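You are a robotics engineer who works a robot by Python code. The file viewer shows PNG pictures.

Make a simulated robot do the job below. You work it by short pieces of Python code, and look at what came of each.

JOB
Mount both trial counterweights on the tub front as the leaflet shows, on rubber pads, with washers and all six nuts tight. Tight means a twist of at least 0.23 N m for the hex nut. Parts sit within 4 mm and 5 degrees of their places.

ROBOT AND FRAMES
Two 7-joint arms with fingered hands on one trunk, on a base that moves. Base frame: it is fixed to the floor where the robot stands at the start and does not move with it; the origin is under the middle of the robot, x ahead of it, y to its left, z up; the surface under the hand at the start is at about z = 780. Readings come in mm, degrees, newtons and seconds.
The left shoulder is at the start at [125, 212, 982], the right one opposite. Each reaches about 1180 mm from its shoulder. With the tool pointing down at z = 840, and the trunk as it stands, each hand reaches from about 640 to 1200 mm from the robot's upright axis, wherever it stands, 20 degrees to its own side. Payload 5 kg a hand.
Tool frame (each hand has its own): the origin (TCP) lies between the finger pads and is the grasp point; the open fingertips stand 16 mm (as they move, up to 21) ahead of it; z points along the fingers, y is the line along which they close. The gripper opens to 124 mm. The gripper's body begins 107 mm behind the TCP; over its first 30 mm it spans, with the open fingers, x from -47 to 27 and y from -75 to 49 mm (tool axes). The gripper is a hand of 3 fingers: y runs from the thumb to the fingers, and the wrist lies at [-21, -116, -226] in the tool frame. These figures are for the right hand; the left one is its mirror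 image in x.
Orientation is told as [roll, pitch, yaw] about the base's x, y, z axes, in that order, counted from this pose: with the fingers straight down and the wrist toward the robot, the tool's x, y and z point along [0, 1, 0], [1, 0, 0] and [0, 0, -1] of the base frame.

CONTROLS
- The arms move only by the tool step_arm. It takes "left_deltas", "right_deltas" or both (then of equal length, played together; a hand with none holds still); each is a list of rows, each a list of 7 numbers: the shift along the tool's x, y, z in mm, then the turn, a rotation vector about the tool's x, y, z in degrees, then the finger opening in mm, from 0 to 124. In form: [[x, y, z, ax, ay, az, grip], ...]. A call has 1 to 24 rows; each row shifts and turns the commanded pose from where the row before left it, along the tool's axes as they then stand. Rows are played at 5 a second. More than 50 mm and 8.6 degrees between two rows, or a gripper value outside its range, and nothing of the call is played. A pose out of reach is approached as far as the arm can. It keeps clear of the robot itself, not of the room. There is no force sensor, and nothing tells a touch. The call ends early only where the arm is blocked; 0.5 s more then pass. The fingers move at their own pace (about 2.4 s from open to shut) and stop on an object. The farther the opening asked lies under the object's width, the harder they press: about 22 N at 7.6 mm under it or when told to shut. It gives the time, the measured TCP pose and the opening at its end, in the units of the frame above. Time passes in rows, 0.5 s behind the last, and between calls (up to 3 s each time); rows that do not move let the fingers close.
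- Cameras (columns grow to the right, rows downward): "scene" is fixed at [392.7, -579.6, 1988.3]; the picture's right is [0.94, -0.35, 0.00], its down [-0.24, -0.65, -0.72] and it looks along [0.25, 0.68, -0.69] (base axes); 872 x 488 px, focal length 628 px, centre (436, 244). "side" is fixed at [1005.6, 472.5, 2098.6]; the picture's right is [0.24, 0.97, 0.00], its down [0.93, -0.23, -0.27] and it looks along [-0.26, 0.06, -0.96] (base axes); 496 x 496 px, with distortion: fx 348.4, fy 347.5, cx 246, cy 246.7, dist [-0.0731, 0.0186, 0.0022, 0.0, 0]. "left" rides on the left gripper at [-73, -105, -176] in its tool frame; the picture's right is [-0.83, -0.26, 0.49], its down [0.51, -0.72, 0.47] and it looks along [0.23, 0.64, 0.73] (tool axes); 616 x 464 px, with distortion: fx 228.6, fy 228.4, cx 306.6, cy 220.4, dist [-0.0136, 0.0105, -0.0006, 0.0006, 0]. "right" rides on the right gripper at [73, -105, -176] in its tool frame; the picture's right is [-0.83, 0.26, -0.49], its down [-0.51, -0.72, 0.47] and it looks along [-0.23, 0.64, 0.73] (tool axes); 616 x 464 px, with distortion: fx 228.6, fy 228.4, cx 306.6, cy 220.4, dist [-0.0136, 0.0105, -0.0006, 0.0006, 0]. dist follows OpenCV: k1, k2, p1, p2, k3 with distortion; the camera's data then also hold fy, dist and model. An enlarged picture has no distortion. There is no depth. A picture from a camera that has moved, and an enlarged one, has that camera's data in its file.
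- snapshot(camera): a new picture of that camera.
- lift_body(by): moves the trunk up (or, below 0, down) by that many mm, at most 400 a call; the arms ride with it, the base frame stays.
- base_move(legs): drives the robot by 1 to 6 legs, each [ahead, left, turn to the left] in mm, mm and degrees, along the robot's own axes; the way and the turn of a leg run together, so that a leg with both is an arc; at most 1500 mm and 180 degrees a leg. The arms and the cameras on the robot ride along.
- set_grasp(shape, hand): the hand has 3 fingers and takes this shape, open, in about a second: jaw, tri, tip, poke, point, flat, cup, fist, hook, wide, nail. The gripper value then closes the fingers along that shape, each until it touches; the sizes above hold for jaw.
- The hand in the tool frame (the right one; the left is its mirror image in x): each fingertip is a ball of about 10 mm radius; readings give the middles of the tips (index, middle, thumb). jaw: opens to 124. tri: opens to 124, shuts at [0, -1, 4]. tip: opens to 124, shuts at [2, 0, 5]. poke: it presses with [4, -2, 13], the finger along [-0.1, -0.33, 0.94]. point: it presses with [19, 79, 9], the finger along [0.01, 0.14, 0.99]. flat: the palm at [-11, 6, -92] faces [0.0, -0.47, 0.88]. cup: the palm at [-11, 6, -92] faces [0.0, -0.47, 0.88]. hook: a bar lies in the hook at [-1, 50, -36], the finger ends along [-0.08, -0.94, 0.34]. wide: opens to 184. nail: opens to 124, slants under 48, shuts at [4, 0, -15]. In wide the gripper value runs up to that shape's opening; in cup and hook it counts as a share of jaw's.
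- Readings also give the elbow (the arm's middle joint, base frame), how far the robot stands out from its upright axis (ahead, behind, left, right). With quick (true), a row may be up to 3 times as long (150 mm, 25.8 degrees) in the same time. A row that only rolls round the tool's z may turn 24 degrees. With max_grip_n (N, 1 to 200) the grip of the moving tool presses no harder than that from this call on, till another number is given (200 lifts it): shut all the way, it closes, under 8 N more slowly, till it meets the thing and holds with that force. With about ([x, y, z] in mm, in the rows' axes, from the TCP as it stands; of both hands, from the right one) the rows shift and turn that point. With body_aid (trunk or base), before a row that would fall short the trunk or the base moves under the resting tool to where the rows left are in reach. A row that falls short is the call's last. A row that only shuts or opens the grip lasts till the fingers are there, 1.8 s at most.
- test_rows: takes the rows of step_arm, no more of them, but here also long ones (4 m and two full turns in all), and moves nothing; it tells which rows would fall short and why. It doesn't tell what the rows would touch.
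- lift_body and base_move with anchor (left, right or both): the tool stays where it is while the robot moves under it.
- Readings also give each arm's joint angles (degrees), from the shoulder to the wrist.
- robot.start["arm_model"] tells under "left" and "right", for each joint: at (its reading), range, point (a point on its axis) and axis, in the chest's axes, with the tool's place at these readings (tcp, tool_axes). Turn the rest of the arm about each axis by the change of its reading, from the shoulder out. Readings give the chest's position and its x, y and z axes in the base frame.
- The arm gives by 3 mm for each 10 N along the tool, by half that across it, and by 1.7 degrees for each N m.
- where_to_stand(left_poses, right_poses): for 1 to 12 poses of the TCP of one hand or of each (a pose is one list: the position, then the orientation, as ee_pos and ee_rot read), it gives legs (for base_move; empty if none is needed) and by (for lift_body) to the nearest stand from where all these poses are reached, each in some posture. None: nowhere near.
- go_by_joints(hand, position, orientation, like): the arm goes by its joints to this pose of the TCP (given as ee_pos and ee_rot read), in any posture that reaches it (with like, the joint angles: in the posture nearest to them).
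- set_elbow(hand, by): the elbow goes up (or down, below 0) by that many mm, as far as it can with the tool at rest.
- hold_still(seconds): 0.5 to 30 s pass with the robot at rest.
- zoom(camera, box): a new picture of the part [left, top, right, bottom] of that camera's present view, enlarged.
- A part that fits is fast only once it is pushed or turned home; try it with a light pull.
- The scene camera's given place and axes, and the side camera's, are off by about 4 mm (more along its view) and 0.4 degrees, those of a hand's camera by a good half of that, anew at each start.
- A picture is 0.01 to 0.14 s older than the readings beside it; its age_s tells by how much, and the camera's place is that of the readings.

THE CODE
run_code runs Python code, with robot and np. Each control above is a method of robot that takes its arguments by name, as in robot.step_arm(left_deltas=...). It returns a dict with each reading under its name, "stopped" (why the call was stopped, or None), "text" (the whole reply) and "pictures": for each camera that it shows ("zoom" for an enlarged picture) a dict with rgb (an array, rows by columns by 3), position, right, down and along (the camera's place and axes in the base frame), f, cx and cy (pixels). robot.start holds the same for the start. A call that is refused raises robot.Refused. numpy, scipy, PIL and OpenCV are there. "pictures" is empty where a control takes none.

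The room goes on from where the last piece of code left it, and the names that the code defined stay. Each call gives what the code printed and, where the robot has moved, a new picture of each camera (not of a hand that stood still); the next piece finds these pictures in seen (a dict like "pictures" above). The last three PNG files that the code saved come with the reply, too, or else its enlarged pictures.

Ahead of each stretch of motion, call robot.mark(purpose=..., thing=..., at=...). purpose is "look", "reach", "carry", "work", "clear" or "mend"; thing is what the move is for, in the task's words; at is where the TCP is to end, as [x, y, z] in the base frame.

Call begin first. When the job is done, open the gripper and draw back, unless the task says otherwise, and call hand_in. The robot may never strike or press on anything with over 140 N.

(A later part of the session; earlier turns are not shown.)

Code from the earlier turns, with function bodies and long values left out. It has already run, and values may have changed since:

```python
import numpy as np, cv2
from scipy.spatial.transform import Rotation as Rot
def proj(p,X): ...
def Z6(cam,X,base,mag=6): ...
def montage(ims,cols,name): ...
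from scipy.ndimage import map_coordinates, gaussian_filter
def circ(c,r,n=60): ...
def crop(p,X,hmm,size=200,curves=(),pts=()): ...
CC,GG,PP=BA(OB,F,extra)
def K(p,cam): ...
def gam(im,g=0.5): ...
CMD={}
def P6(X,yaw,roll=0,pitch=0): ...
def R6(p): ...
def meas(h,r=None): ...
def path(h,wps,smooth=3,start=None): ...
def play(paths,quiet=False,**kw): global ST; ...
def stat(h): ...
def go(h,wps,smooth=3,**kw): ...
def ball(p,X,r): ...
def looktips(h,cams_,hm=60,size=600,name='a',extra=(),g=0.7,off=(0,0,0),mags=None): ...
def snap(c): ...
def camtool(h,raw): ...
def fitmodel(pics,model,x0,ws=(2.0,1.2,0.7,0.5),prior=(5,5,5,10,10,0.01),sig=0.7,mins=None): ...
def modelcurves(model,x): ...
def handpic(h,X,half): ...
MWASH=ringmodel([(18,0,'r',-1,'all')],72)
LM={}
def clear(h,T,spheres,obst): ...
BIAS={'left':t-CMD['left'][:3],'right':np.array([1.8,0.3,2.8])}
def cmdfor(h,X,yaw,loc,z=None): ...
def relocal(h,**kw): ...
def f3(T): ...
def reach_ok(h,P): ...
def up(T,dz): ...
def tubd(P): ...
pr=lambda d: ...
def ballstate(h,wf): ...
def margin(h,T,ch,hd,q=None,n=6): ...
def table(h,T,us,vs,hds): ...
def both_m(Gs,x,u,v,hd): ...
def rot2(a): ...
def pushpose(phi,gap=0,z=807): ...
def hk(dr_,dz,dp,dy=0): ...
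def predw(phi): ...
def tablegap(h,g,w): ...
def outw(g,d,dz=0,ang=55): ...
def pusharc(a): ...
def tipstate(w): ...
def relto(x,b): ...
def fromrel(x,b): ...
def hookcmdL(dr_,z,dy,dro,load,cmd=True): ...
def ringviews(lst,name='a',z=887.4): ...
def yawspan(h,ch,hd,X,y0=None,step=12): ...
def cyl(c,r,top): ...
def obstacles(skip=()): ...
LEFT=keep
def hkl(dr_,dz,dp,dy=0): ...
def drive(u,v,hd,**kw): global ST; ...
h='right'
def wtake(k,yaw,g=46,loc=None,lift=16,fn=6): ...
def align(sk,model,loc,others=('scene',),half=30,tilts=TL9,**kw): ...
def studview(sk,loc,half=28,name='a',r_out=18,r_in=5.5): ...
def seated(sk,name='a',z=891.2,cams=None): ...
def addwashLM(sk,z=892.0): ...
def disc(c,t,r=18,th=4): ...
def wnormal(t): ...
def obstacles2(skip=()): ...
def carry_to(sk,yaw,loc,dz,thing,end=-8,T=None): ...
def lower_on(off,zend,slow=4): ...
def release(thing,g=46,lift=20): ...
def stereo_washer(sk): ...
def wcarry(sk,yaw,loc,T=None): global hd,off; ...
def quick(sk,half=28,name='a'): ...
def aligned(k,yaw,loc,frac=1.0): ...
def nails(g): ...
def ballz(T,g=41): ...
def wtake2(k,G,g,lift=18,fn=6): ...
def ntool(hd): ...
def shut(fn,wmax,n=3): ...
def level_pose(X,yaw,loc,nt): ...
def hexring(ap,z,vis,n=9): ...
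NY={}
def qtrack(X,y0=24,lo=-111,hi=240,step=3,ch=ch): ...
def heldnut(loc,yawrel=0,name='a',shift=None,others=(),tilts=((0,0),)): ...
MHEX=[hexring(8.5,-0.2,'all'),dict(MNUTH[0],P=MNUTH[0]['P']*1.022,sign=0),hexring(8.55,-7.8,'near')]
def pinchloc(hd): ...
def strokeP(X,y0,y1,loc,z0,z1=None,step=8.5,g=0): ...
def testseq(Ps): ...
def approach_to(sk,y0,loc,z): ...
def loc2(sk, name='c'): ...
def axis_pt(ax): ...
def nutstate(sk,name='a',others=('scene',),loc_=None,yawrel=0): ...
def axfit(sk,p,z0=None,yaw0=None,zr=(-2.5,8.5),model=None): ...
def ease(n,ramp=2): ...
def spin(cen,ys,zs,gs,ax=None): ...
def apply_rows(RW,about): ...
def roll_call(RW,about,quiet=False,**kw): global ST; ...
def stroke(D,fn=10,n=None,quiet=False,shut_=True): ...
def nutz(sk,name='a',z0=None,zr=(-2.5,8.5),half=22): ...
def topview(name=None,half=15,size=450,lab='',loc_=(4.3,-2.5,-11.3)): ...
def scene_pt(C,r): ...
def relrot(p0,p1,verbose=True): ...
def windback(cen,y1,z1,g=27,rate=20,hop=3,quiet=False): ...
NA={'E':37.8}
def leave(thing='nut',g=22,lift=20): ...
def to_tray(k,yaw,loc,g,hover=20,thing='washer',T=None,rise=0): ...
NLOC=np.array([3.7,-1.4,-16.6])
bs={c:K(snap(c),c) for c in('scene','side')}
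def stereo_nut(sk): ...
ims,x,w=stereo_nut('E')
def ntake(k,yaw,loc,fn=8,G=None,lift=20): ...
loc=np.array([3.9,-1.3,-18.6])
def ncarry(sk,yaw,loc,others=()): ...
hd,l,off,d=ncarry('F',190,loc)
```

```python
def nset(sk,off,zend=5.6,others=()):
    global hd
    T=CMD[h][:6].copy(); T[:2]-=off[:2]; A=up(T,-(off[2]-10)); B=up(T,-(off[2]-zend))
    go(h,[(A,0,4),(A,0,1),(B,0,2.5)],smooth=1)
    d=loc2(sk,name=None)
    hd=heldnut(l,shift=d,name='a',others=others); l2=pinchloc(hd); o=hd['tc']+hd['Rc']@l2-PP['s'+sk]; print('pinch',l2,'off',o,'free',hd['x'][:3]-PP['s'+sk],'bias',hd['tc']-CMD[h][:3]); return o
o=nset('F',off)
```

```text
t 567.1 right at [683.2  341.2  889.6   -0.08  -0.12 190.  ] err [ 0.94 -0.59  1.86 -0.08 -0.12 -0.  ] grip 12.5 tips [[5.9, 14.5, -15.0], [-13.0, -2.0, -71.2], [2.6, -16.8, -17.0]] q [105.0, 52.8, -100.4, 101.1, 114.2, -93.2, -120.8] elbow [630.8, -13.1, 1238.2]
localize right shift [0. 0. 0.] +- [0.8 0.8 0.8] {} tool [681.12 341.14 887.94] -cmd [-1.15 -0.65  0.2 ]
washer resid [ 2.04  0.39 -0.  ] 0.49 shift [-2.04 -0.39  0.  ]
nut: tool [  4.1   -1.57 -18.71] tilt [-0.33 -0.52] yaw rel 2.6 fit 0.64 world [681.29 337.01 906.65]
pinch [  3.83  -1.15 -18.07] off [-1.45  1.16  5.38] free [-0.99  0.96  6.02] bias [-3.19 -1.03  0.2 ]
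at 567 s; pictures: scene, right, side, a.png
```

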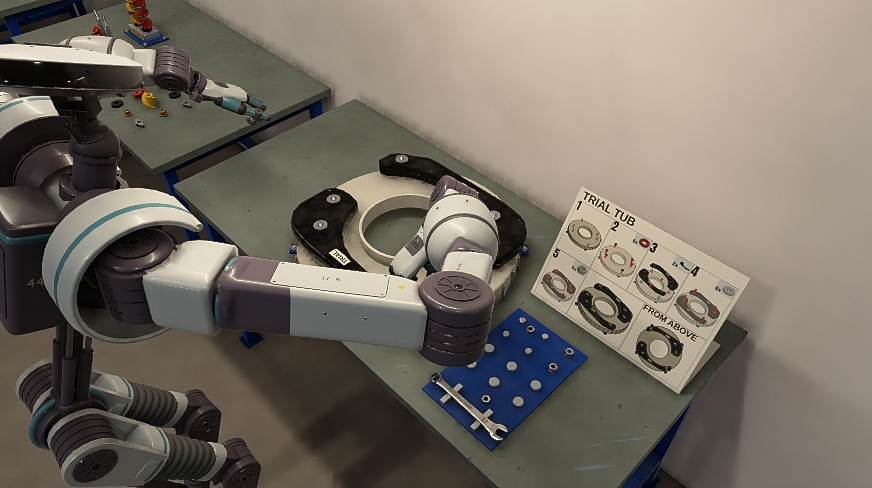

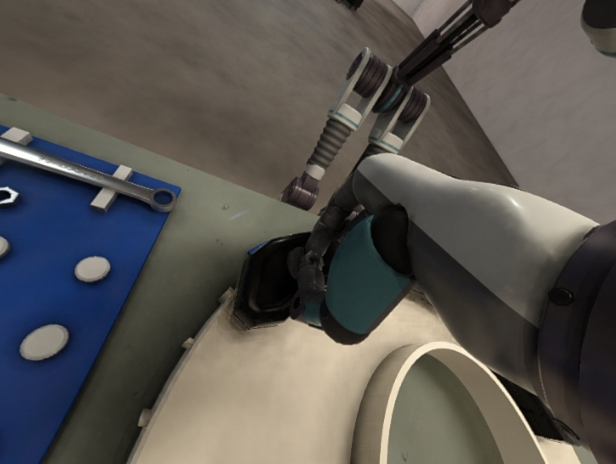

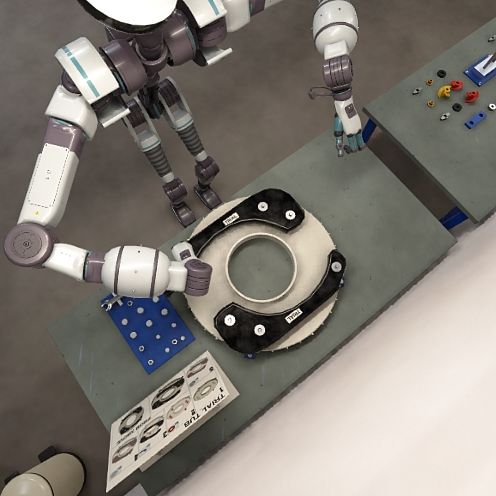

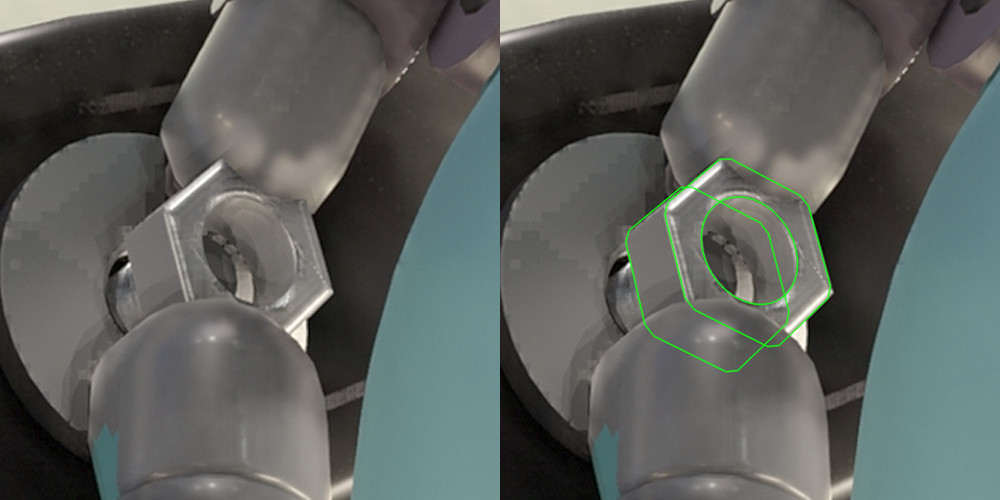

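```python
AX=np.array([5.0,0.3,0])
def first_stroke(sk,D=240,press=0.8,cen=None):
    robot.mark(purpose='work',thing='nut',at=f3(CMD[h][:6]))
    c0=axis_pt(AX); cen=np.r_[PP['s'+sk][:2]+[-0.1,0.4],0] if cen is None else cen; print('axis now - nominal',(c0-cen)[:2])
    y0=CMD[h][5]; z0=CMD[h][2]; w=np.r_[3,5,6,6,7,7,8]; rest=D-w.sum(); n=int(np.ceil(rest/8.5)); w=np.r_[w,np.ones(n)*rest/n]
    ys=y0-np.r_[0,np.cumsum(w)]; P=[]
    for i,y in enumerate(ys):
        s=np.clip((y0-y-40)/100,0,1); c=c0*(1-s)+cen*s
        P.append(spin(c,[y],[z0-press*min(1,i/2)-0.4*(y0-y)/240],[0])[0])
    P=np.array(P); P[0]=CMD[h]; play({h:P}); return cen
CEN=first_stroke('F')
def nutdz(sk,name='a',loc_=None,half=20):
    # height of the nut's top over the stud's top, from one hand picture
    S=PP['s'+sk]; d=np.zeros(3)
    try: d=loc2(sk,name=None)
    except Exception as e: print(e)
    p,raw=handpic(h,S+[0,0,1],20); p['position']=p['position']+d; tc,Rc=camtool(h,raw); tc=tc+d
    e=(S-p['position']); e/=np.linalg.norm(e); out=[]; yw=meas(h)[5]
    for z in np.arange(-2.5,8,0.25):
        for a in np.arange(-6,22,2.0):
            out.append((edgescore(p,MHEX,np.r_[S+[0,0,z],0,0,yw+a]),z,a))
    sc,z,a=max(out); x=np.r_[S+[0,0,z],0,0,yw+a]
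    print('nut dz %.2f rel %.0f score %.2f'%(z,a,sc),'loc',(Rc.T@(x[:3]-tc)).round(1),'bias',(tc-CMD[h][:3]).round(1))
    ims=[gam(crop(p,x[:3],half,500)[0],0.8),gam(crop(p,x[:3],half,500,modelcurves(MHEX,x)+[circ(S,3.9)])[0],0.8)]
    if name: montage(ims,2,name)
    return z,a,ims
_EC={}
def edgescore(p,model,x):
    key=id(p['rgb'])
    if key not in _EC:
        _EC.clear(); G_=cv2.GaussianBlur(np.log(cv2.cvtColor(p['rgb'],cv2.COLOR_RGB2GRAY).astype(np.float32)+15),(0,0),1.3)
        _EC[key]=(cv2.Sobel(G_,cv2.CV_32F,1,0),cv2.Sobel(G_,cv2.CV_32F,0,1),p['rgb'])
    gx,gy,_=_EC[key]; R=Rot.from_euler('z',x[5],degrees=True).as_matrix(); tot=[]
    for m_ in model:
        P=m_['P']@R.T+x[:3]; N=m_['N']@R.T
        if m_['vis']=='near': k_=((p['position']-P)*N).sum(1)>0; P=P[k_]; N=N[k_]
        T_=np.cross(N,[0,0,1]); u=proj(p,P); t_=proj(p,P+T_*0.1)-u; t_/=np.linalg.norm(t_,axis=1)[:,None]
        c=[u[:,1]-0.5,u[:,0]-0.5]; a=map_coordinates(gx,c,order=1); b=map_coordinates(gy,c,order=1)
        tot.append(np.tanh((np.abs(a*t_[:,1]-b*t_[:,0])-np.abs(a*t_[:,0]+b*t_[:,1]))/0.25))
    return np.concatenate(tot).mean()
z,a,_=nutdz('F')
```

```text
axis now - nominal [0.66 0.36]
t 574.3 right at [679.1  333.   888.5    0.27  -0.16 -49.8 ] err [ 0.94 -0.46  1.96  0.27 -0.16  0.2 ] grip 12.4 tips [[6.3, 15.8, -14.4], [-13.0, -2.0, -71.2], [2.6, -16.8, -17.0]] q [90.3, 54.6, -88.7, 127.8, 47.7, -115.0, 143.2] elbow [604.5, -32.6, 1164.1]
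localize right shift [-0.03 -1.83  0.94] +- [0.52 0.47 0.52] {'n3': 0.4} tool [679.91 331.81 888.3 ] -cmd [ 1.75 -1.65  1.76]
washer resid [-0.45 -0.86 -0.  ] 0.5 shift [ 0.42 -0.97  0.94]
nut dz 5.00 rel 4 score 0.61 loc [  3.8  -1.4 -17.3] bias [ 2.2 -0.8  1.8]
at 574 s; pictures: scene, right, side, a.png
```

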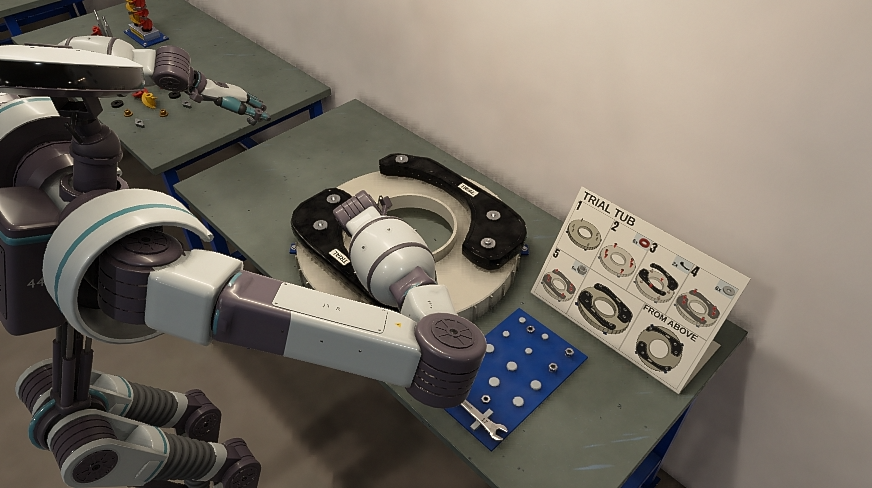

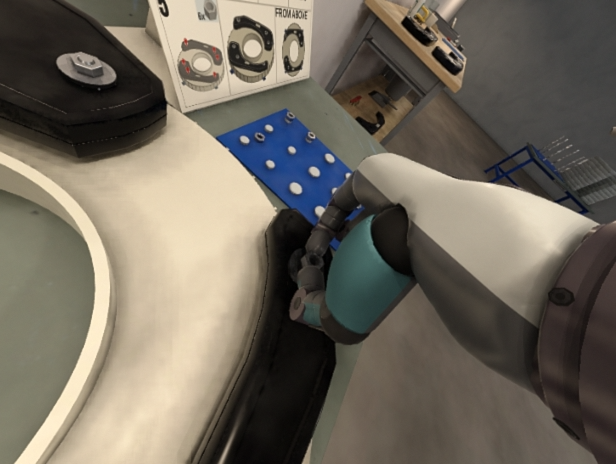

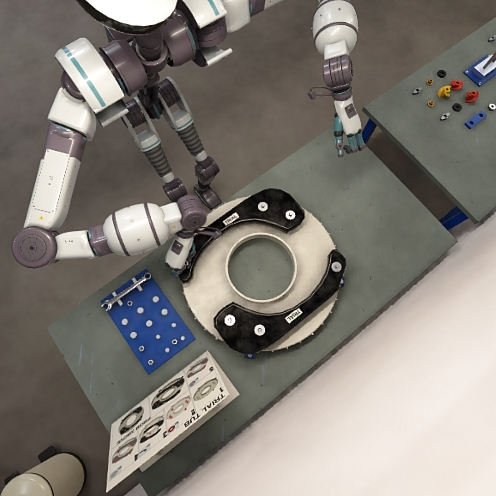

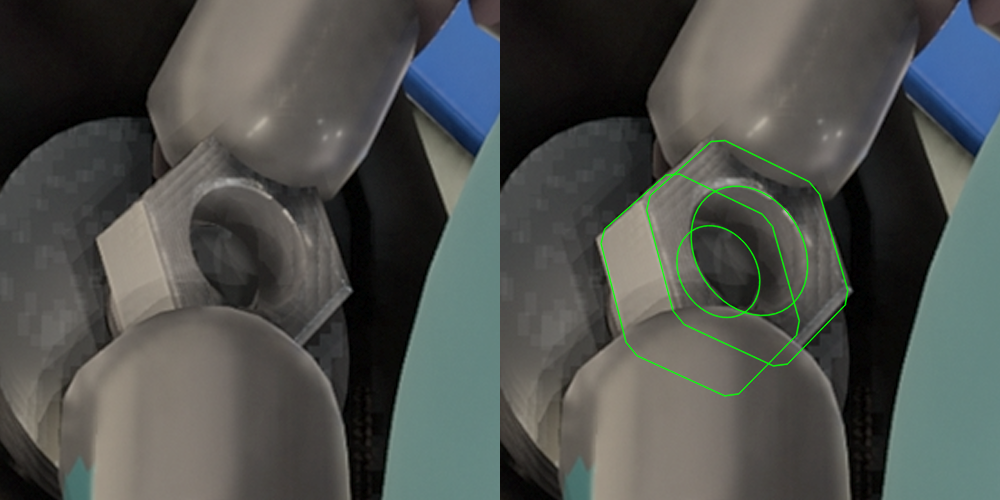

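```python
ZRUN=887.0
windback(CEN,192,ZRUN)
z,a,_=nutdz('F')
```

```text
t 579.2 right at [681.9  340.9  889.2    0.12  -0.08 192.1 ] err [ 0.47 -0.5   2.2   0.12 -0.08  0.1 ] grip 28.6 tips [[4.4, 24.1, -15.1], [-13.4, -3.4, -56.7], [3.0, -24.1, -16.4]] q [106.2, 52.5, -101.8, 101.2, 114.2, -93.4, -122.7] elbow [633.5, -8.9, 1239.9]
localize right shift [-0.52 -0.4   0.38] +- [0.24 0.51 0.65] {'n0': 0.2} tool [680.42 340.26 888.51] -cmd [-1.02 -1.14  1.51]
washer resid [-0.15  0.11 -0.  ] 0.58 shift [-0.38 -0.52  0.38]
nut dz 3.75 rel 4 score 0.88 loc [  4.3  -0.8 -15.9] bias [-0.9 -1.2  1.5]
at 579 s; pictures: scene, right, side, a.png
```

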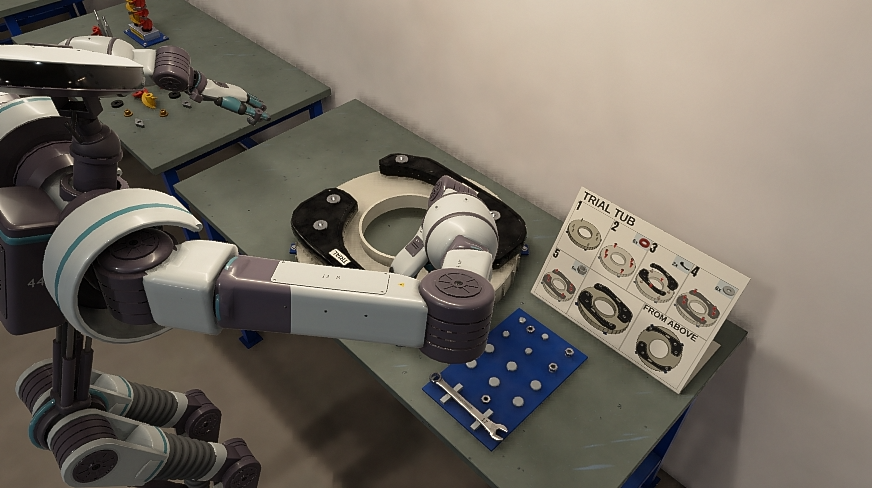

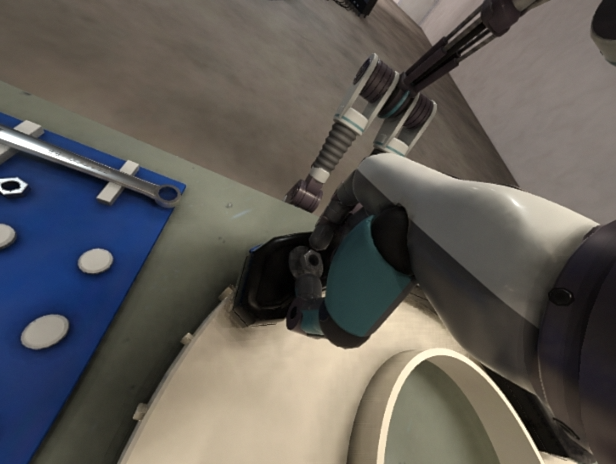

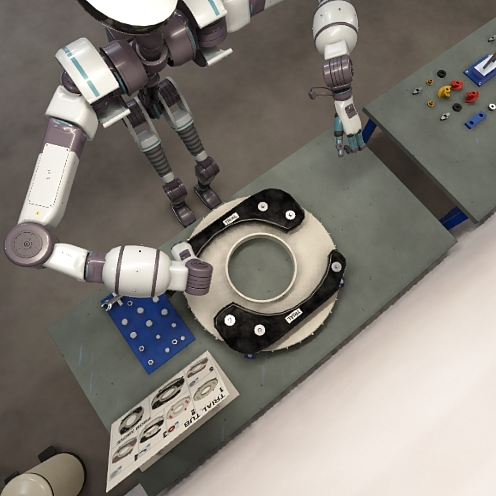

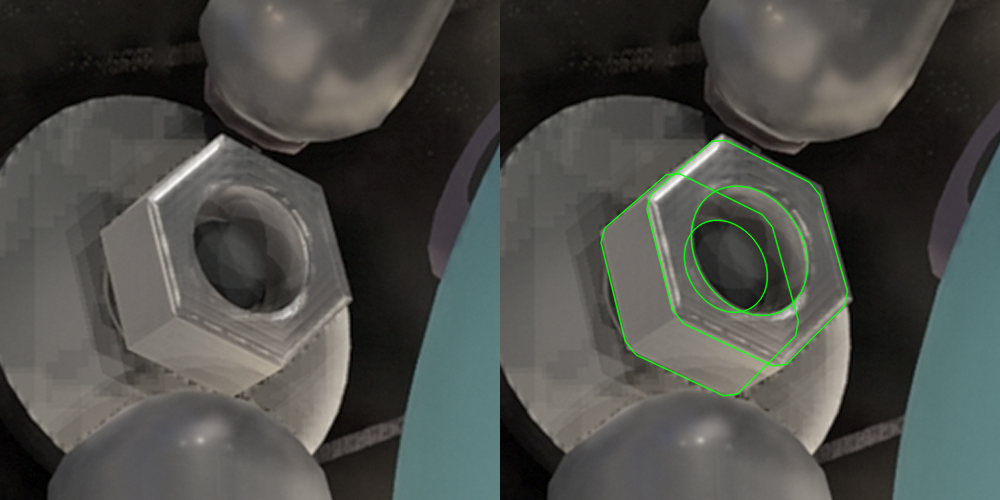

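```python
def escore(p,P,T_):
    edgescore(p,MHEX[1:2],np.zeros(6)+np.r_[P.reshape(-1,3)[0],0,0,0]); gx,gy,_=_EC[id(p['rgb'])]
    sh=P.shape[:-1]; P=P.reshape(-1,3); T_=np.broadcast_to(T_,sh+(3,)).reshape(-1,3)
    u=proj(p,P); t_=proj(p,P+T_*0.1)-u; t_/=np.linalg.norm(t_,axis=1)[:,None]
    c=[u[:,1]-0.5,u[:,0]-0.5]; a=map_coordinates(gx,c,order=1); b=map_coordinates(gy,c,order=1)
    return np.tanh((np.abs(a*t_[:,1]-b*t_[:,0])-np.abs(a*t_[:,0]+b*t_[:,1]))/0.3).reshape(sh)
def hexfind(p,X,angs,rng=2.6):
    best=(-9,)
    for stp,r_,A_ in((0.2,rng,angs),(0.05,0.25,None)):
        if A_ is None: A_=best[2]+np.arange(-2,2.1,0.5); X=best[1]; best=(-9,)
        g=np.arange(-r_,r_+1e-6,stp); D=np.stack(np.meshgrid(g,g,[0.]),-1).reshape(-1,1,3)
        for a in A_:
            R=Rot.from_euler('z',a,degrees=True).as_matrix(); Ps=[];Ts=[]
            for m_ in MHEX:
                P=m_['P']@R.T+X; N=m_['N']@R.T
                k_=((p['position']-P)*N).sum(1)>0 if m_['vis']=='near' else np.ones(len(P),bool)
                Ps.append(P[k_][::2]); Ts.append(np.cross(N[k_],[0,0,1])[::2])
            s=escore(p,np.vstack(Ps)[None]+D,np.vstack(Ts)[None]).mean(1); i=int(np.argmax(s))
            if s[i]>best[0]: best=(s[i],X+D[i,0],a)
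    return best
def nutdz(sk,zg,name='a',half=18,angs=None):
    S=PP['s'+sk]; raw=snap(h); tc,Rc=camtool(h,raw); X=tc+Rc@[4.4,-1.6,0]; X[2]=S[2]+zg
    p,_=handpic(h,X,18); yw=meas(h)[5]
    sc,X,a=hexfind(p,X,yw+(np.arange(-8,24,3.0) if angs is None else angs))
    t_=np.radians(np.arange(0,360,6)); N=np.c_[np.cos(t_),np.sin(t_),0*t_]; out=[]
    for dz in np.arange(max(-2.2,zg-2.5),zg+2.5,0.05):
        P=X-[0,0,dz]+3.9*N; v=p['position']-P; Q=P+v*(max(dz,0)/v[:,2:3]); k_=np.linalg.norm(Q[:,:2]-X[:2],axis=1)<5.0
        if k_.sum()>8: out.append((escore(p,P[k_],np.cross(N[k_],[0,0,1])).mean(),dz))
    s2,dz=max(out); x=np.r_[X,0,0,a]
    print('nut dz %.2f (%.2f) angle %.1f rel %.1f (%.2f)'%(dz,s2,a%60,a-yw,sc),'loc',(Rc.T@(X-tc)).round(1))
    ims=[gam(crop(p,X,half,500)[0],0.7),gam(crop(p,X,half,500,modelcurves(MHEX,x)+[circ(X-[0,0,dz],3.9)])[0],0.7)]
    if name: montage(ims,2,name)
    return dz,a,ims
dz,a,ims=nutdz('F',4.4,name=None)
for i in range(4):
    stroke(240,quiet=True); windback(CEN,195,ZRUN,quiet=True)
    dz,a,im_=nutdz('F',dz-1,name=None); ims+=im_[1:]
montage(ims,3,'a'); stat(h)
```

```text
nut dz 4.20 (0.61) angle 17.1 rel 5.0 (0.88) loc [  4.8  -1.3 -16.9]
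nut dz 3.80 (0.71) angle 20.8 rel 5.5 (0.84) loc [  4.  -1. -14.]
nut dz 2.85 (0.63) angle 23.0 rel 8.0 (0.85) loc [  5.   -1.  -14.8]
nut dz 0.90 (0.60) angle 22.8 rel 7.5 (0.87) loc [  4.7  -0.8 -14.5]
nut dz 0.90 (0.46) angle 21.9 rel 7.0 (0.87) loc [  4.8  -0.9 -10.8]
t 623.7 right at [681.4  340.7  888.9    0.12  -0.07 194.9 ] err [ 0.23 -0.65  1.9   0.12 -0.07 -0.1 ] grip 27.9 tips [[5.0, 24.2, -13.9], [-13.6, -3.6, -56.6], [1.8, -24.0, -16.2]] q [106.8, 52.1, -102.6, 101.5, 113.7, -94.1, -124.6] elbow [634.5, -4.8, 1245.5]
at 624 s; pictures: scene, side, a.png
```

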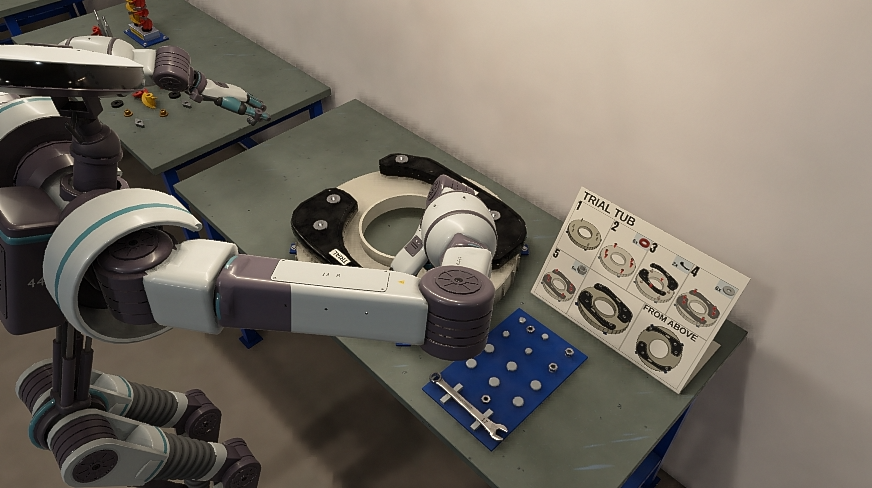

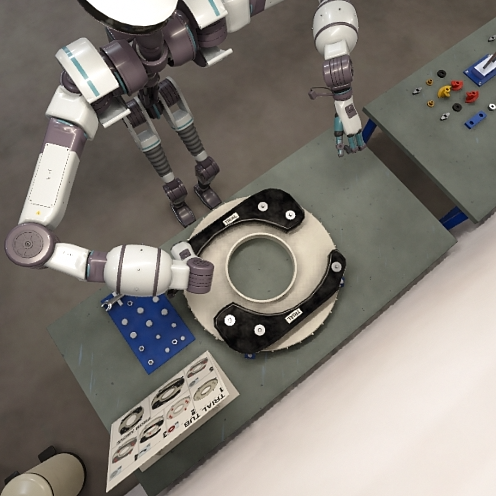

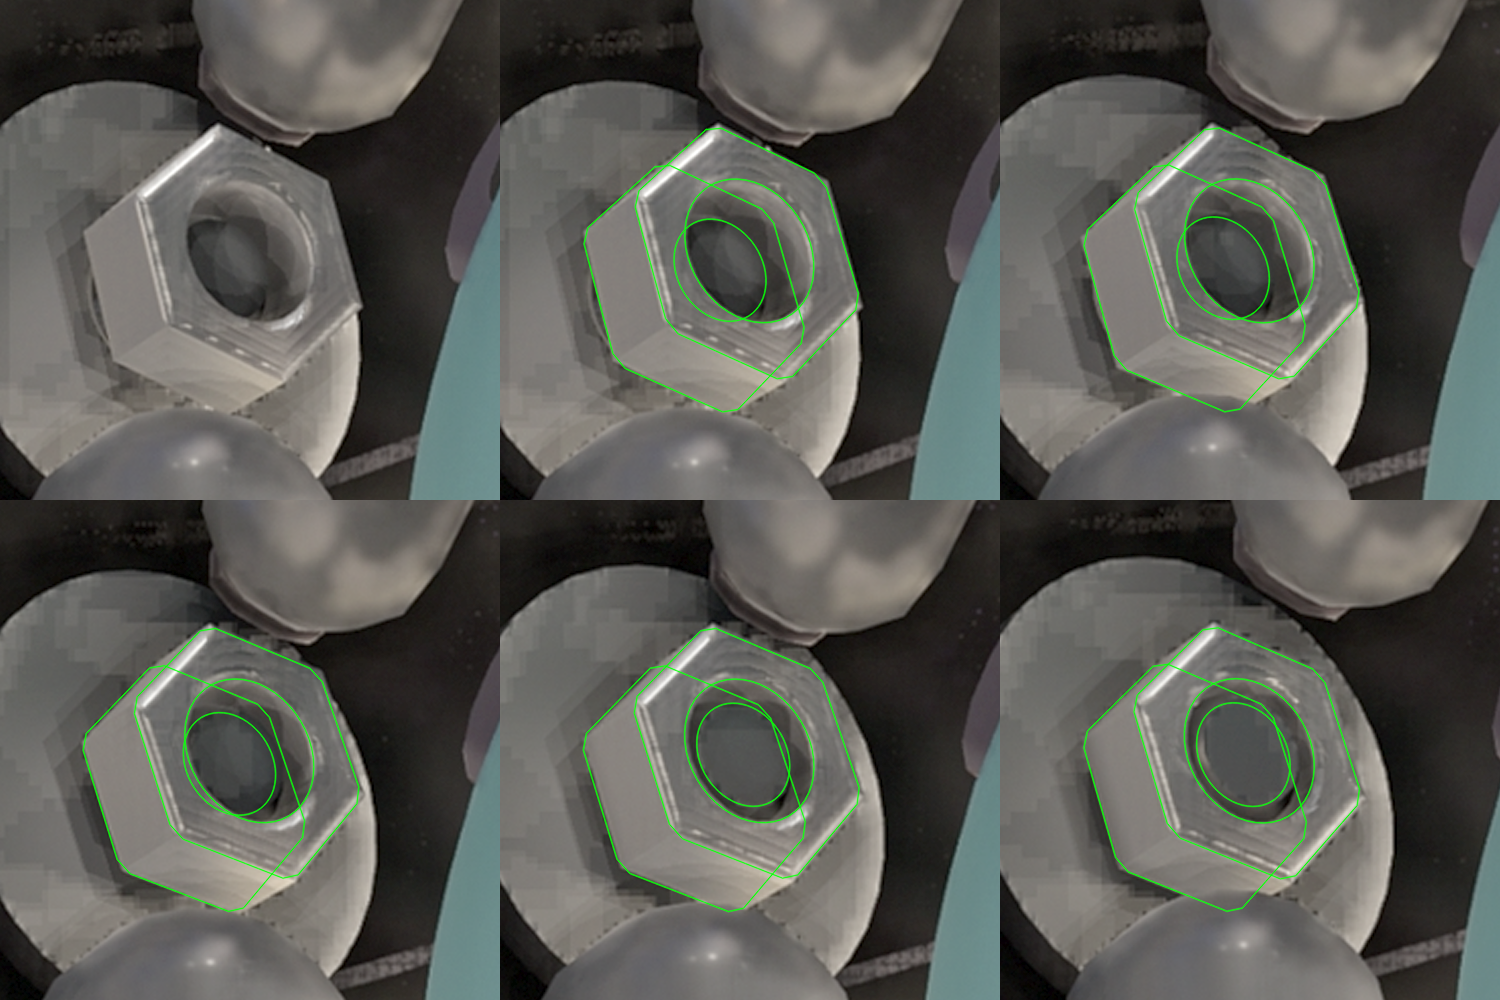

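```python
ZRUN=886.5
stroke(240,quiet=True); windback(CEN,197,ZRUN,quiet=True)
dz,a,ims=nutdz('F',-0.1,name=None)
stroke(240); im,rel=topview()
montage(ims+[im],3,'a')
```

```text
nut dz -0.90 (0.68) angle 20.6 rel 3.5 (0.79) loc [  5.8  -2.3 -14. ]
t 641.1 right at [678.9  331.4  889.8    0.5   -0.19 -42.7 ] err [ 0.35 -1.59  3.3   0.5  -0.19  0.3 ] grip 11.5 tips [[5.9, 14.6, -15.0], [-12.3, -2.6, -71.7], [2.9, -16.9, -16.9]] q [92.6, 56.5, -92.1, 129.6, 44.8, -110.7, 137.4] elbow [602.8, -46.4, 1186.3]
hand yaw -42.56 lag 0.44 nut rel 6.0 nut 23.4
at 641 s; pictures: scene, right, side, a.png
```

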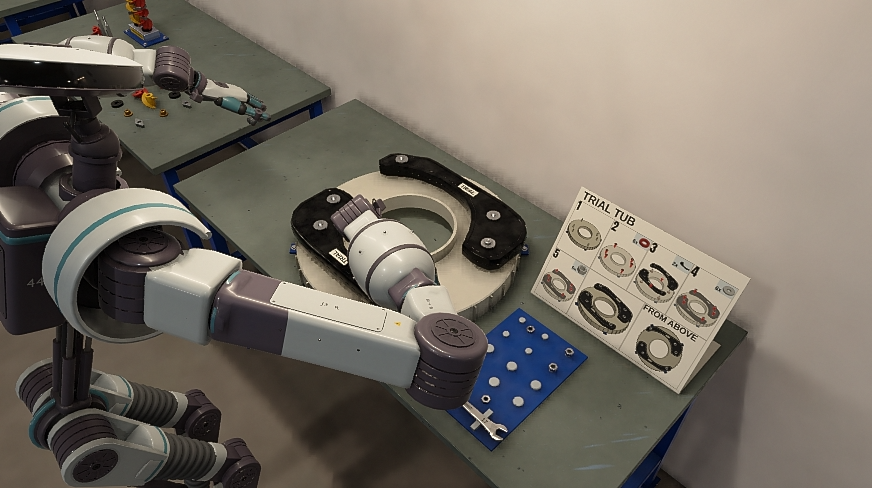

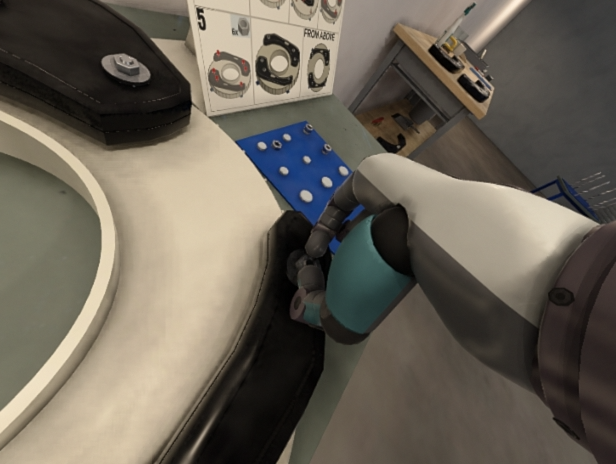

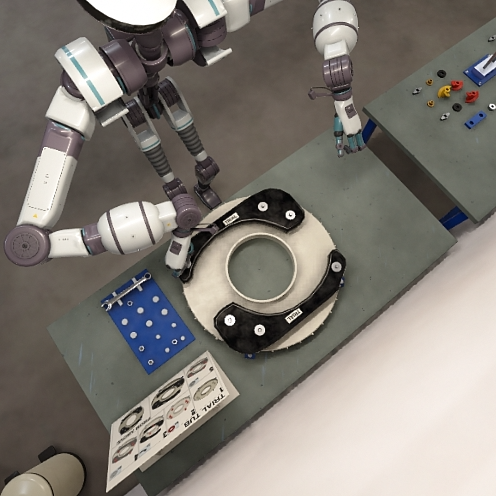

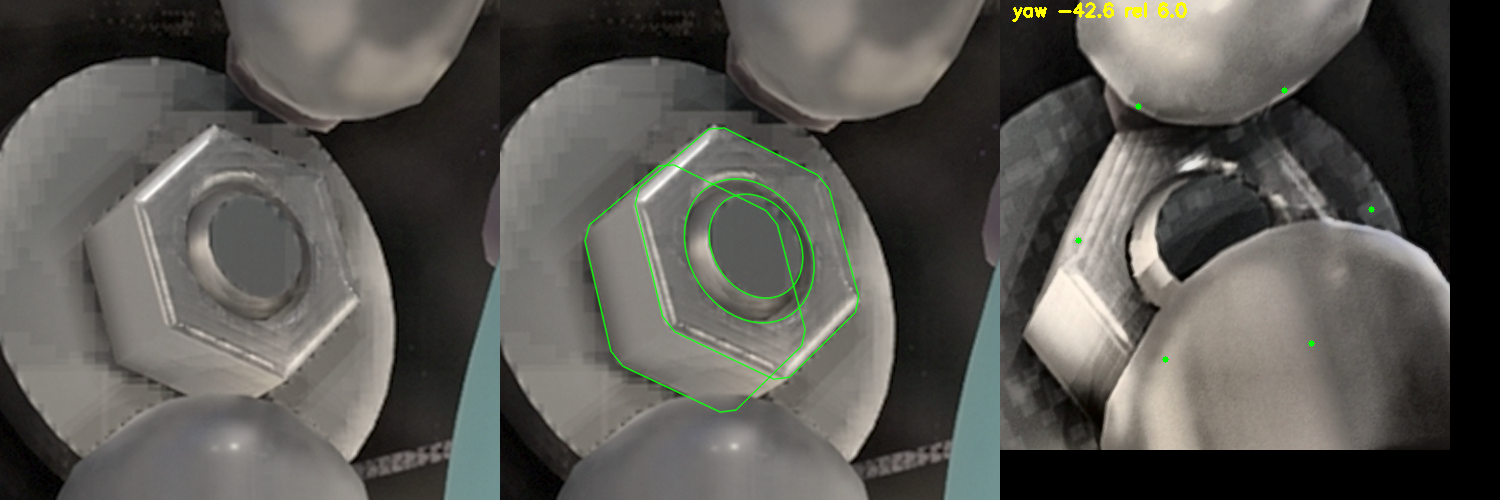

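```python
windback(CEN,139,ZRUN)
dz,a,ims=nutdz('F',-1.0,name=None); im,rel=topview(); montage(ims+[im],3,'a')
```

```text
t 645.3 right at [685.7  340.3  889.2    0.08  -0.06 139.5 ] err [ 0.01  0.28  2.7   0.08 -0.06  0.5 ] grip 27.6 tips [[3.9, 24.2, -15.1], [-12.7, -3.7, -56.5], [3.1, -24.2, -17.4]] q [105.8, 63.9, -102.2, 105.6, 120.5, -66.4, -87.1] elbow [582.7, -88.9, 1248.5]
nut dz -2.00 (0.63) angle 24.5 rel 5.0 (0.80) loc [  4.2  -1.6 -11.5]
hand yaw 139.38 lag 0.38 nut rel 7.0 nut 26.4
at 645 s; pictures: scene, right, side, a.png
```

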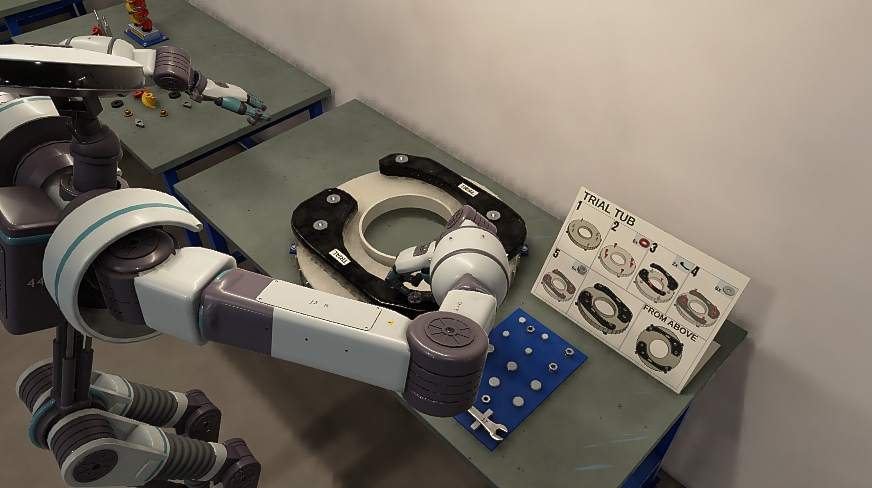

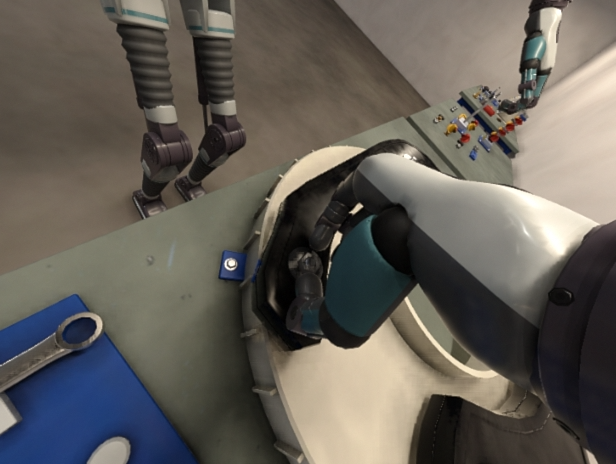

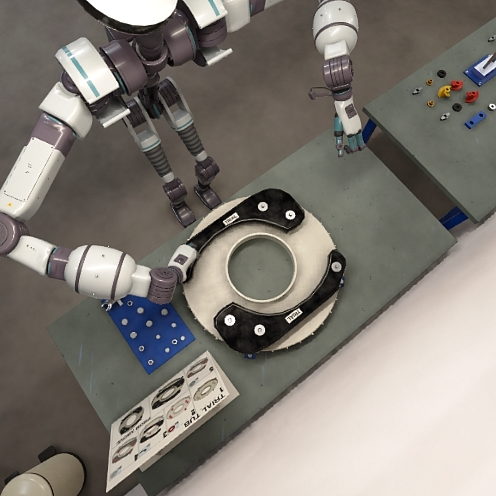

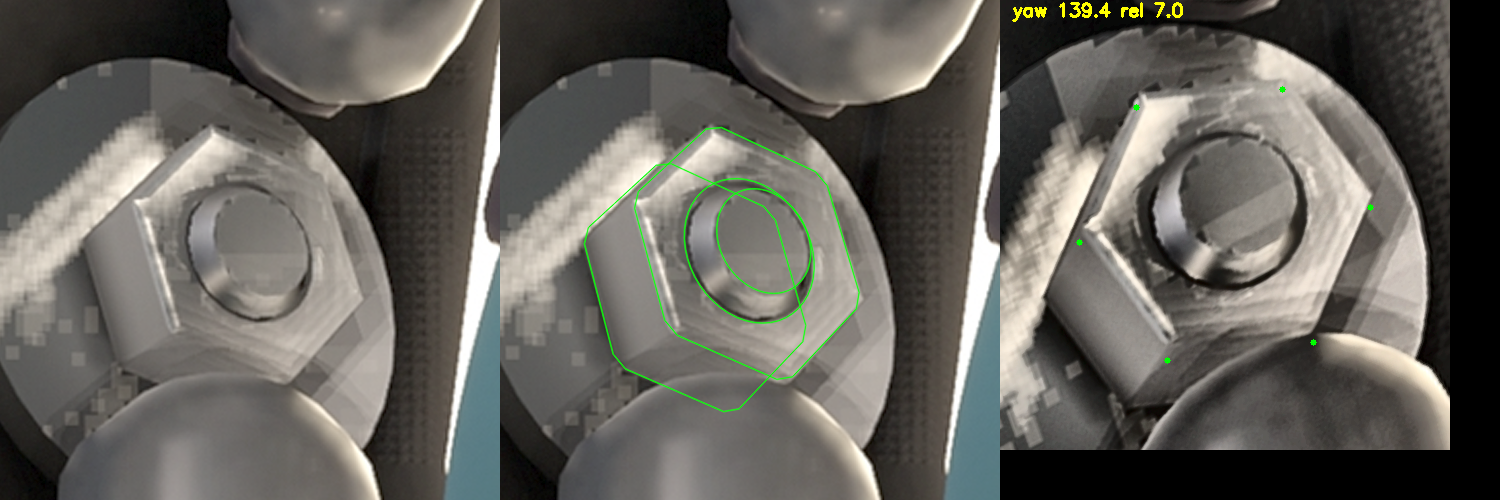

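```python
stroke(40,fn=14,n=6); im,rel=topview(loc_=(4.4,-1.8,-10.5)); TV=[im]; montage(TV,1,'a')
```

```text
t 648.2 right at [689.4  337.1  889.8    0.1    0.02  99.2 ] err [2.24 0.17 3.3  0.1  0.02 0.2 ] grip 11.8 tips [[4.7, 15.5, -14.7], [-12.8, -2.9, -69.2], [1.4, -17.3, -17.5]] q [105.2, 72.7, -103.8, 115.0, 106.6, -43.0, -47.4] elbow [534.8, -147.2, 1255.6]
hand yaw 99.04 lag 0.04 nut rel -14.5 nut 24.5
at 648 s; pictures: scene, right, side, a.png
```

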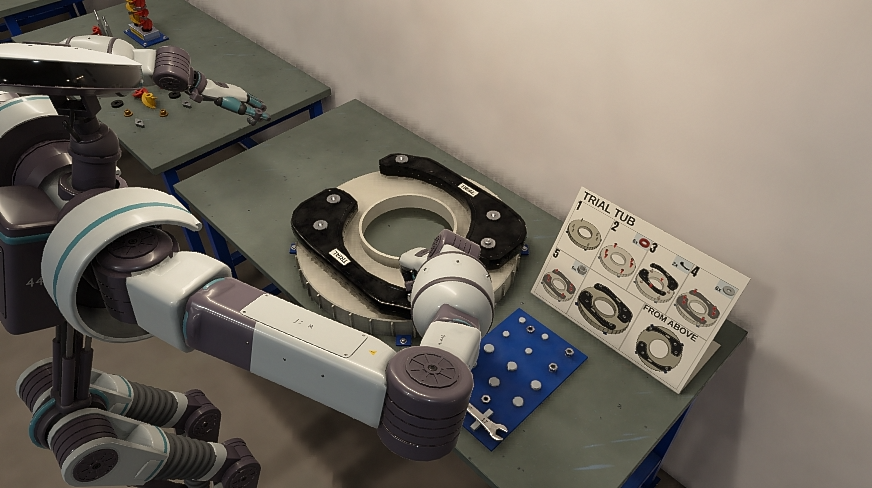

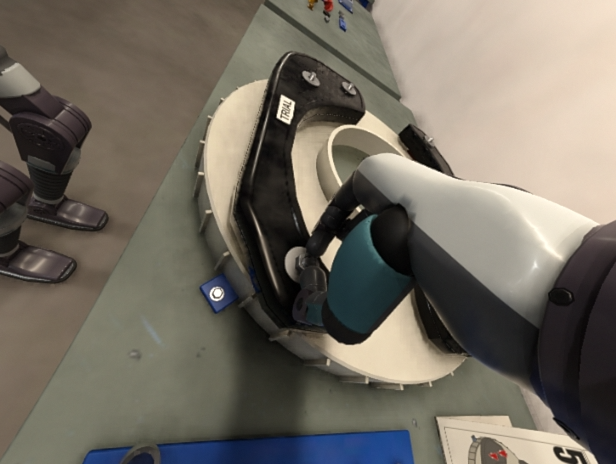

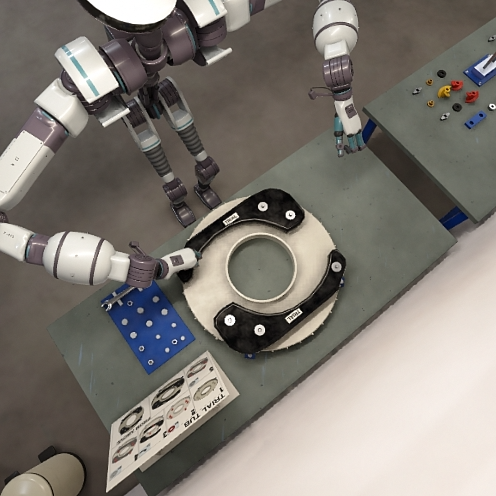

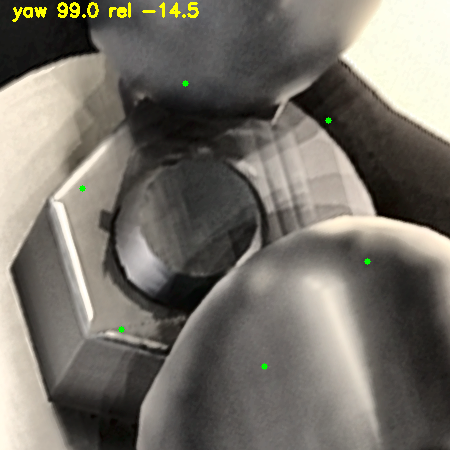

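```python
NA['F']=24.5
robot.mark(purpose='clear',thing='nut',at=f3(up(CMD[h][:6],18)))
roll_call([[0,0,0,0,0,0,26]],AX,quiet=True)
FN=np.array([3.7,-1.4,-11.9])
for y in (116,119,122.7,126,129):
    T=P6(PP['n0'],y); T[:3]=PP['n0']-R6(T)@FN; ob=obstacles(('n0',))
    print(y,sorted([(float(clear(h,T,nails(22),{n_:f})[0]),n_,clear(h,T,nails(22),{n_:f})[2]) for n_,f in ob.items()])[:4])
bs={c:K(snap(c),c) for c in('scene','side')}
X=np.array([740,90,795.]); T=P6(PP['n0'],122.7); T[:3]=PP['n0']-R6(T)@FN
ims=[]
for c in bs:
    p=K(Z6(c,X,bs[c],4),c); ims.append(crop(p,X,85,700,[ball(p,T[:3]+R6(T)@np.array(s[:3]),s[3]) for s in nails(22) if s[2]>-50])[0])
montage(ims,2,'a')
```

```text
116 [(0.8, 'rest2', (3, np.float64(-23.0), -15)), (11.1, 'rest1', (2, np.float64(40.0), -30)), (17.0, 'wr10', (0, np.float64(-52.0), -24)), (17.5, 'd0', (0, np.float64(-52.0), -24))]
119 [(1.9, 'rest2', (3, np.float64(-23.0), -15)), (10.1, 'rest1', (2, np.float64(40.0), -30)), (15.1, 'd0', (0, np.float64(-52.0), -24)), (16.5, 'wr4', (2, np.float64(40.0), -30))]
122.7 [(3.3, 'rest2', (3, np.float64(-23.0), -15)), (9.1, 'rest1', (2, np.float64(40.0), -30)), (12.3, 'd0', (0, np.float64(-52.0), -24)), (13.9, 'wr4', (2, np.float64(40.0), -30))]
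126 [(4.6, 'rest2', (3, np.float64(-23.0), -15)), (8.6, 'rest1', (2, np.float64(40.0), -30)), (9.9, 'd0', (0, np.float64(-52.0), -24)), (11.6, 'wr4', (2, np.float64(40.0), -30))]
129 [(5.7, 'rest2', (3, np.float64(-23.0), -15)), (7.8, 'd0', (0, np.float64(-52.0), -24)), (8.3, 'rest1', (2, np.float64(40.0), -30)), (9.5, 'wr4', (2, np.float64(40.0), -30))]
at 650 s; pictures: scene, right, side, a.png
```

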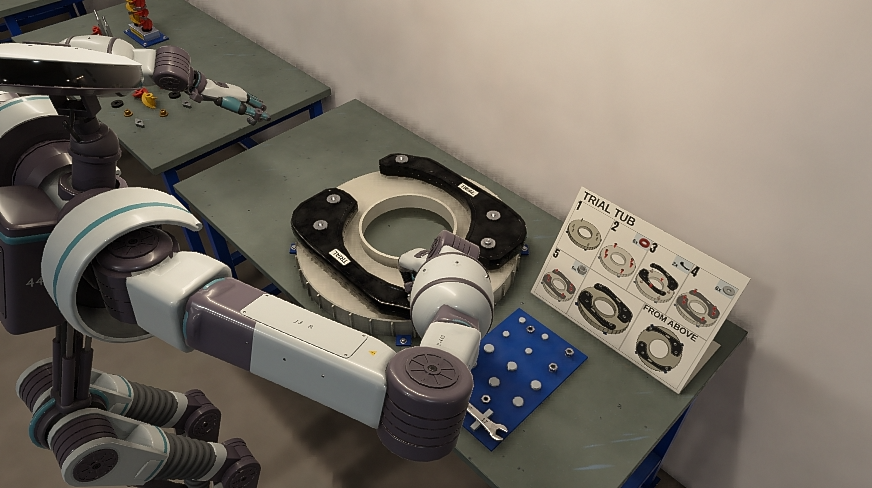

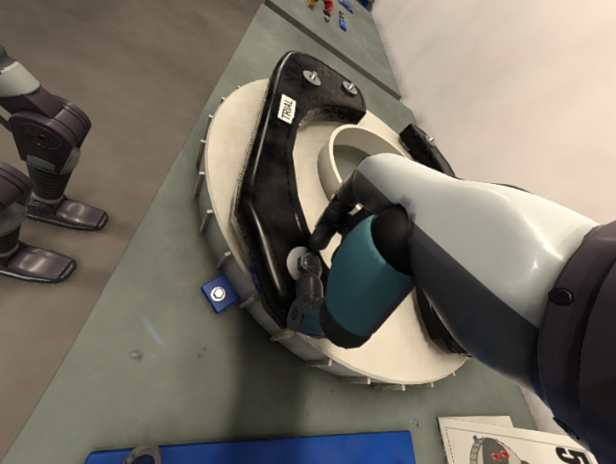

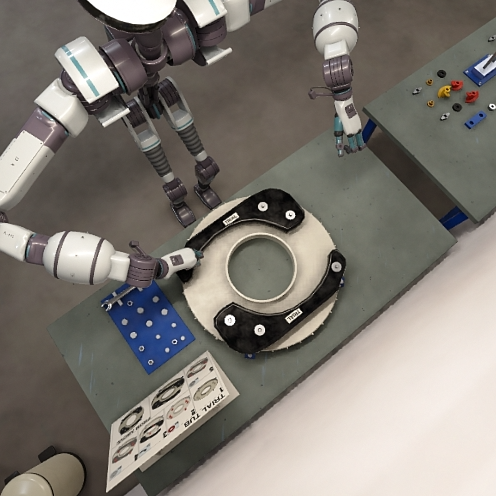

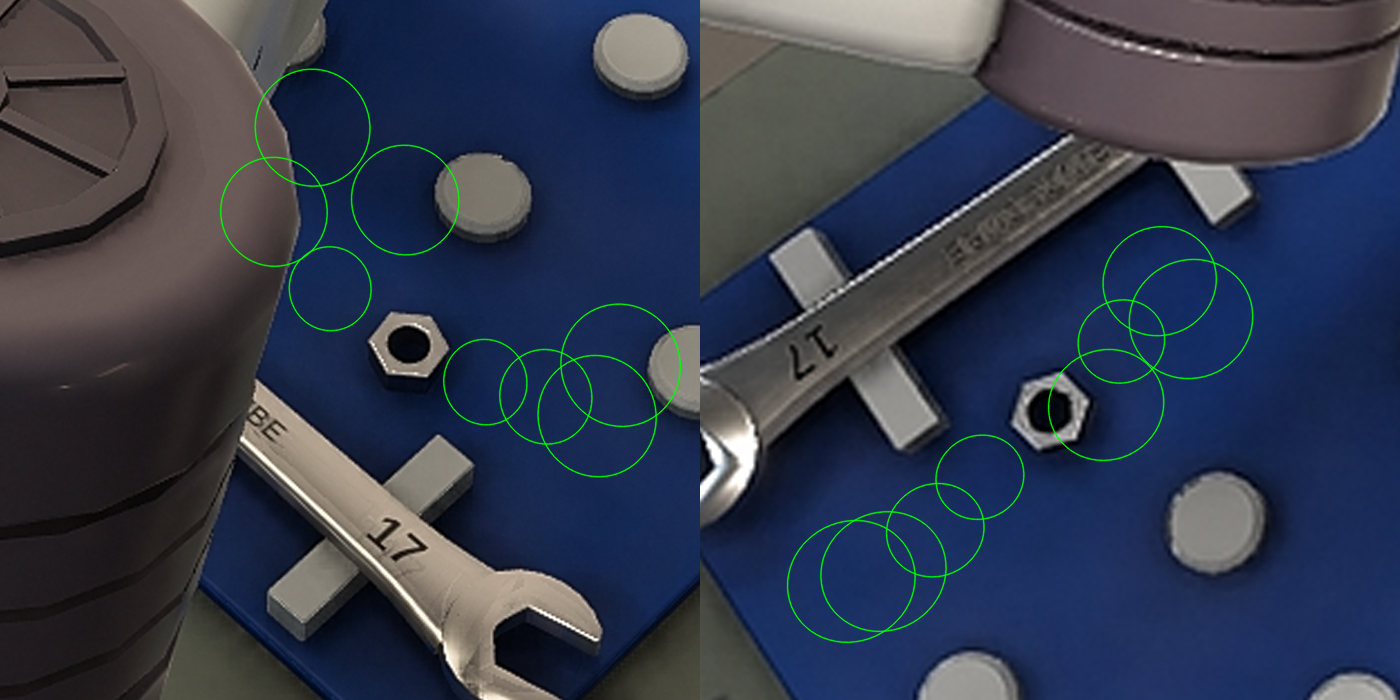

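```python
LM.pop('uF',None); BIAS[h]=np.array([0.0,-0.3,1.6])+R6(P6([0,0,0],124))@[1.1,1.0,0]
to_tray('n0',124,FN,22,hover=28,thing='nut',rise=18)
def nutbias(k):
    raw=snap(h); tc,Rc=camtool(h,raw); p,_=handpic(h,PP[k],20)
    sc,X,a=hexfind(p,PP[k].copy(),[NY[k]],rng=4.0); b=tc+(PP[k]-X)-CMD[h][:3]; print('seen',X-PP[k],a,round(sc,2),'bias',b)
    montage([gam(crop(p,X,45,600,modelcurves(MHEX,np.r_[X,0,0,a]))[0],0.8)],1,'a'); return b
BIAS[h]=nutbias('n0')
bs={c:K(snap(c),c) for c in('scene','side')}
ims,x,w=stereo_nut('F'); montage(ims,2,'b')
```

```text
t 653.1 right at [758.1   90.7  811.1    0.08   0.06 124.3 ] err [0.06 0.17 3.25 0.08 0.06 0.3 ] grip 21.5 tips [[4.7, 20.7, -14.1], [-12.9, -3.6, -56.7], [2.4, -21.7, -16.5]] q [97.2, 78.1, -103.2, 87.8, 128.2, -68.3, -108.4] elbow [494.7, -179.4, 1246.1]
seen [ 1.05 -0.55  0.  ] 0.697155937508771 0.69 bias [-2.35  0.98  2.77]
F nut-stud [-0.08 -0.34 -1.26] angle 25.4 0.65 washer [-0.46 -0.33 -9.49] [0.2 0. ] 0.94
at 653 s; pictures: scene, right, side, a.png, b.png
```

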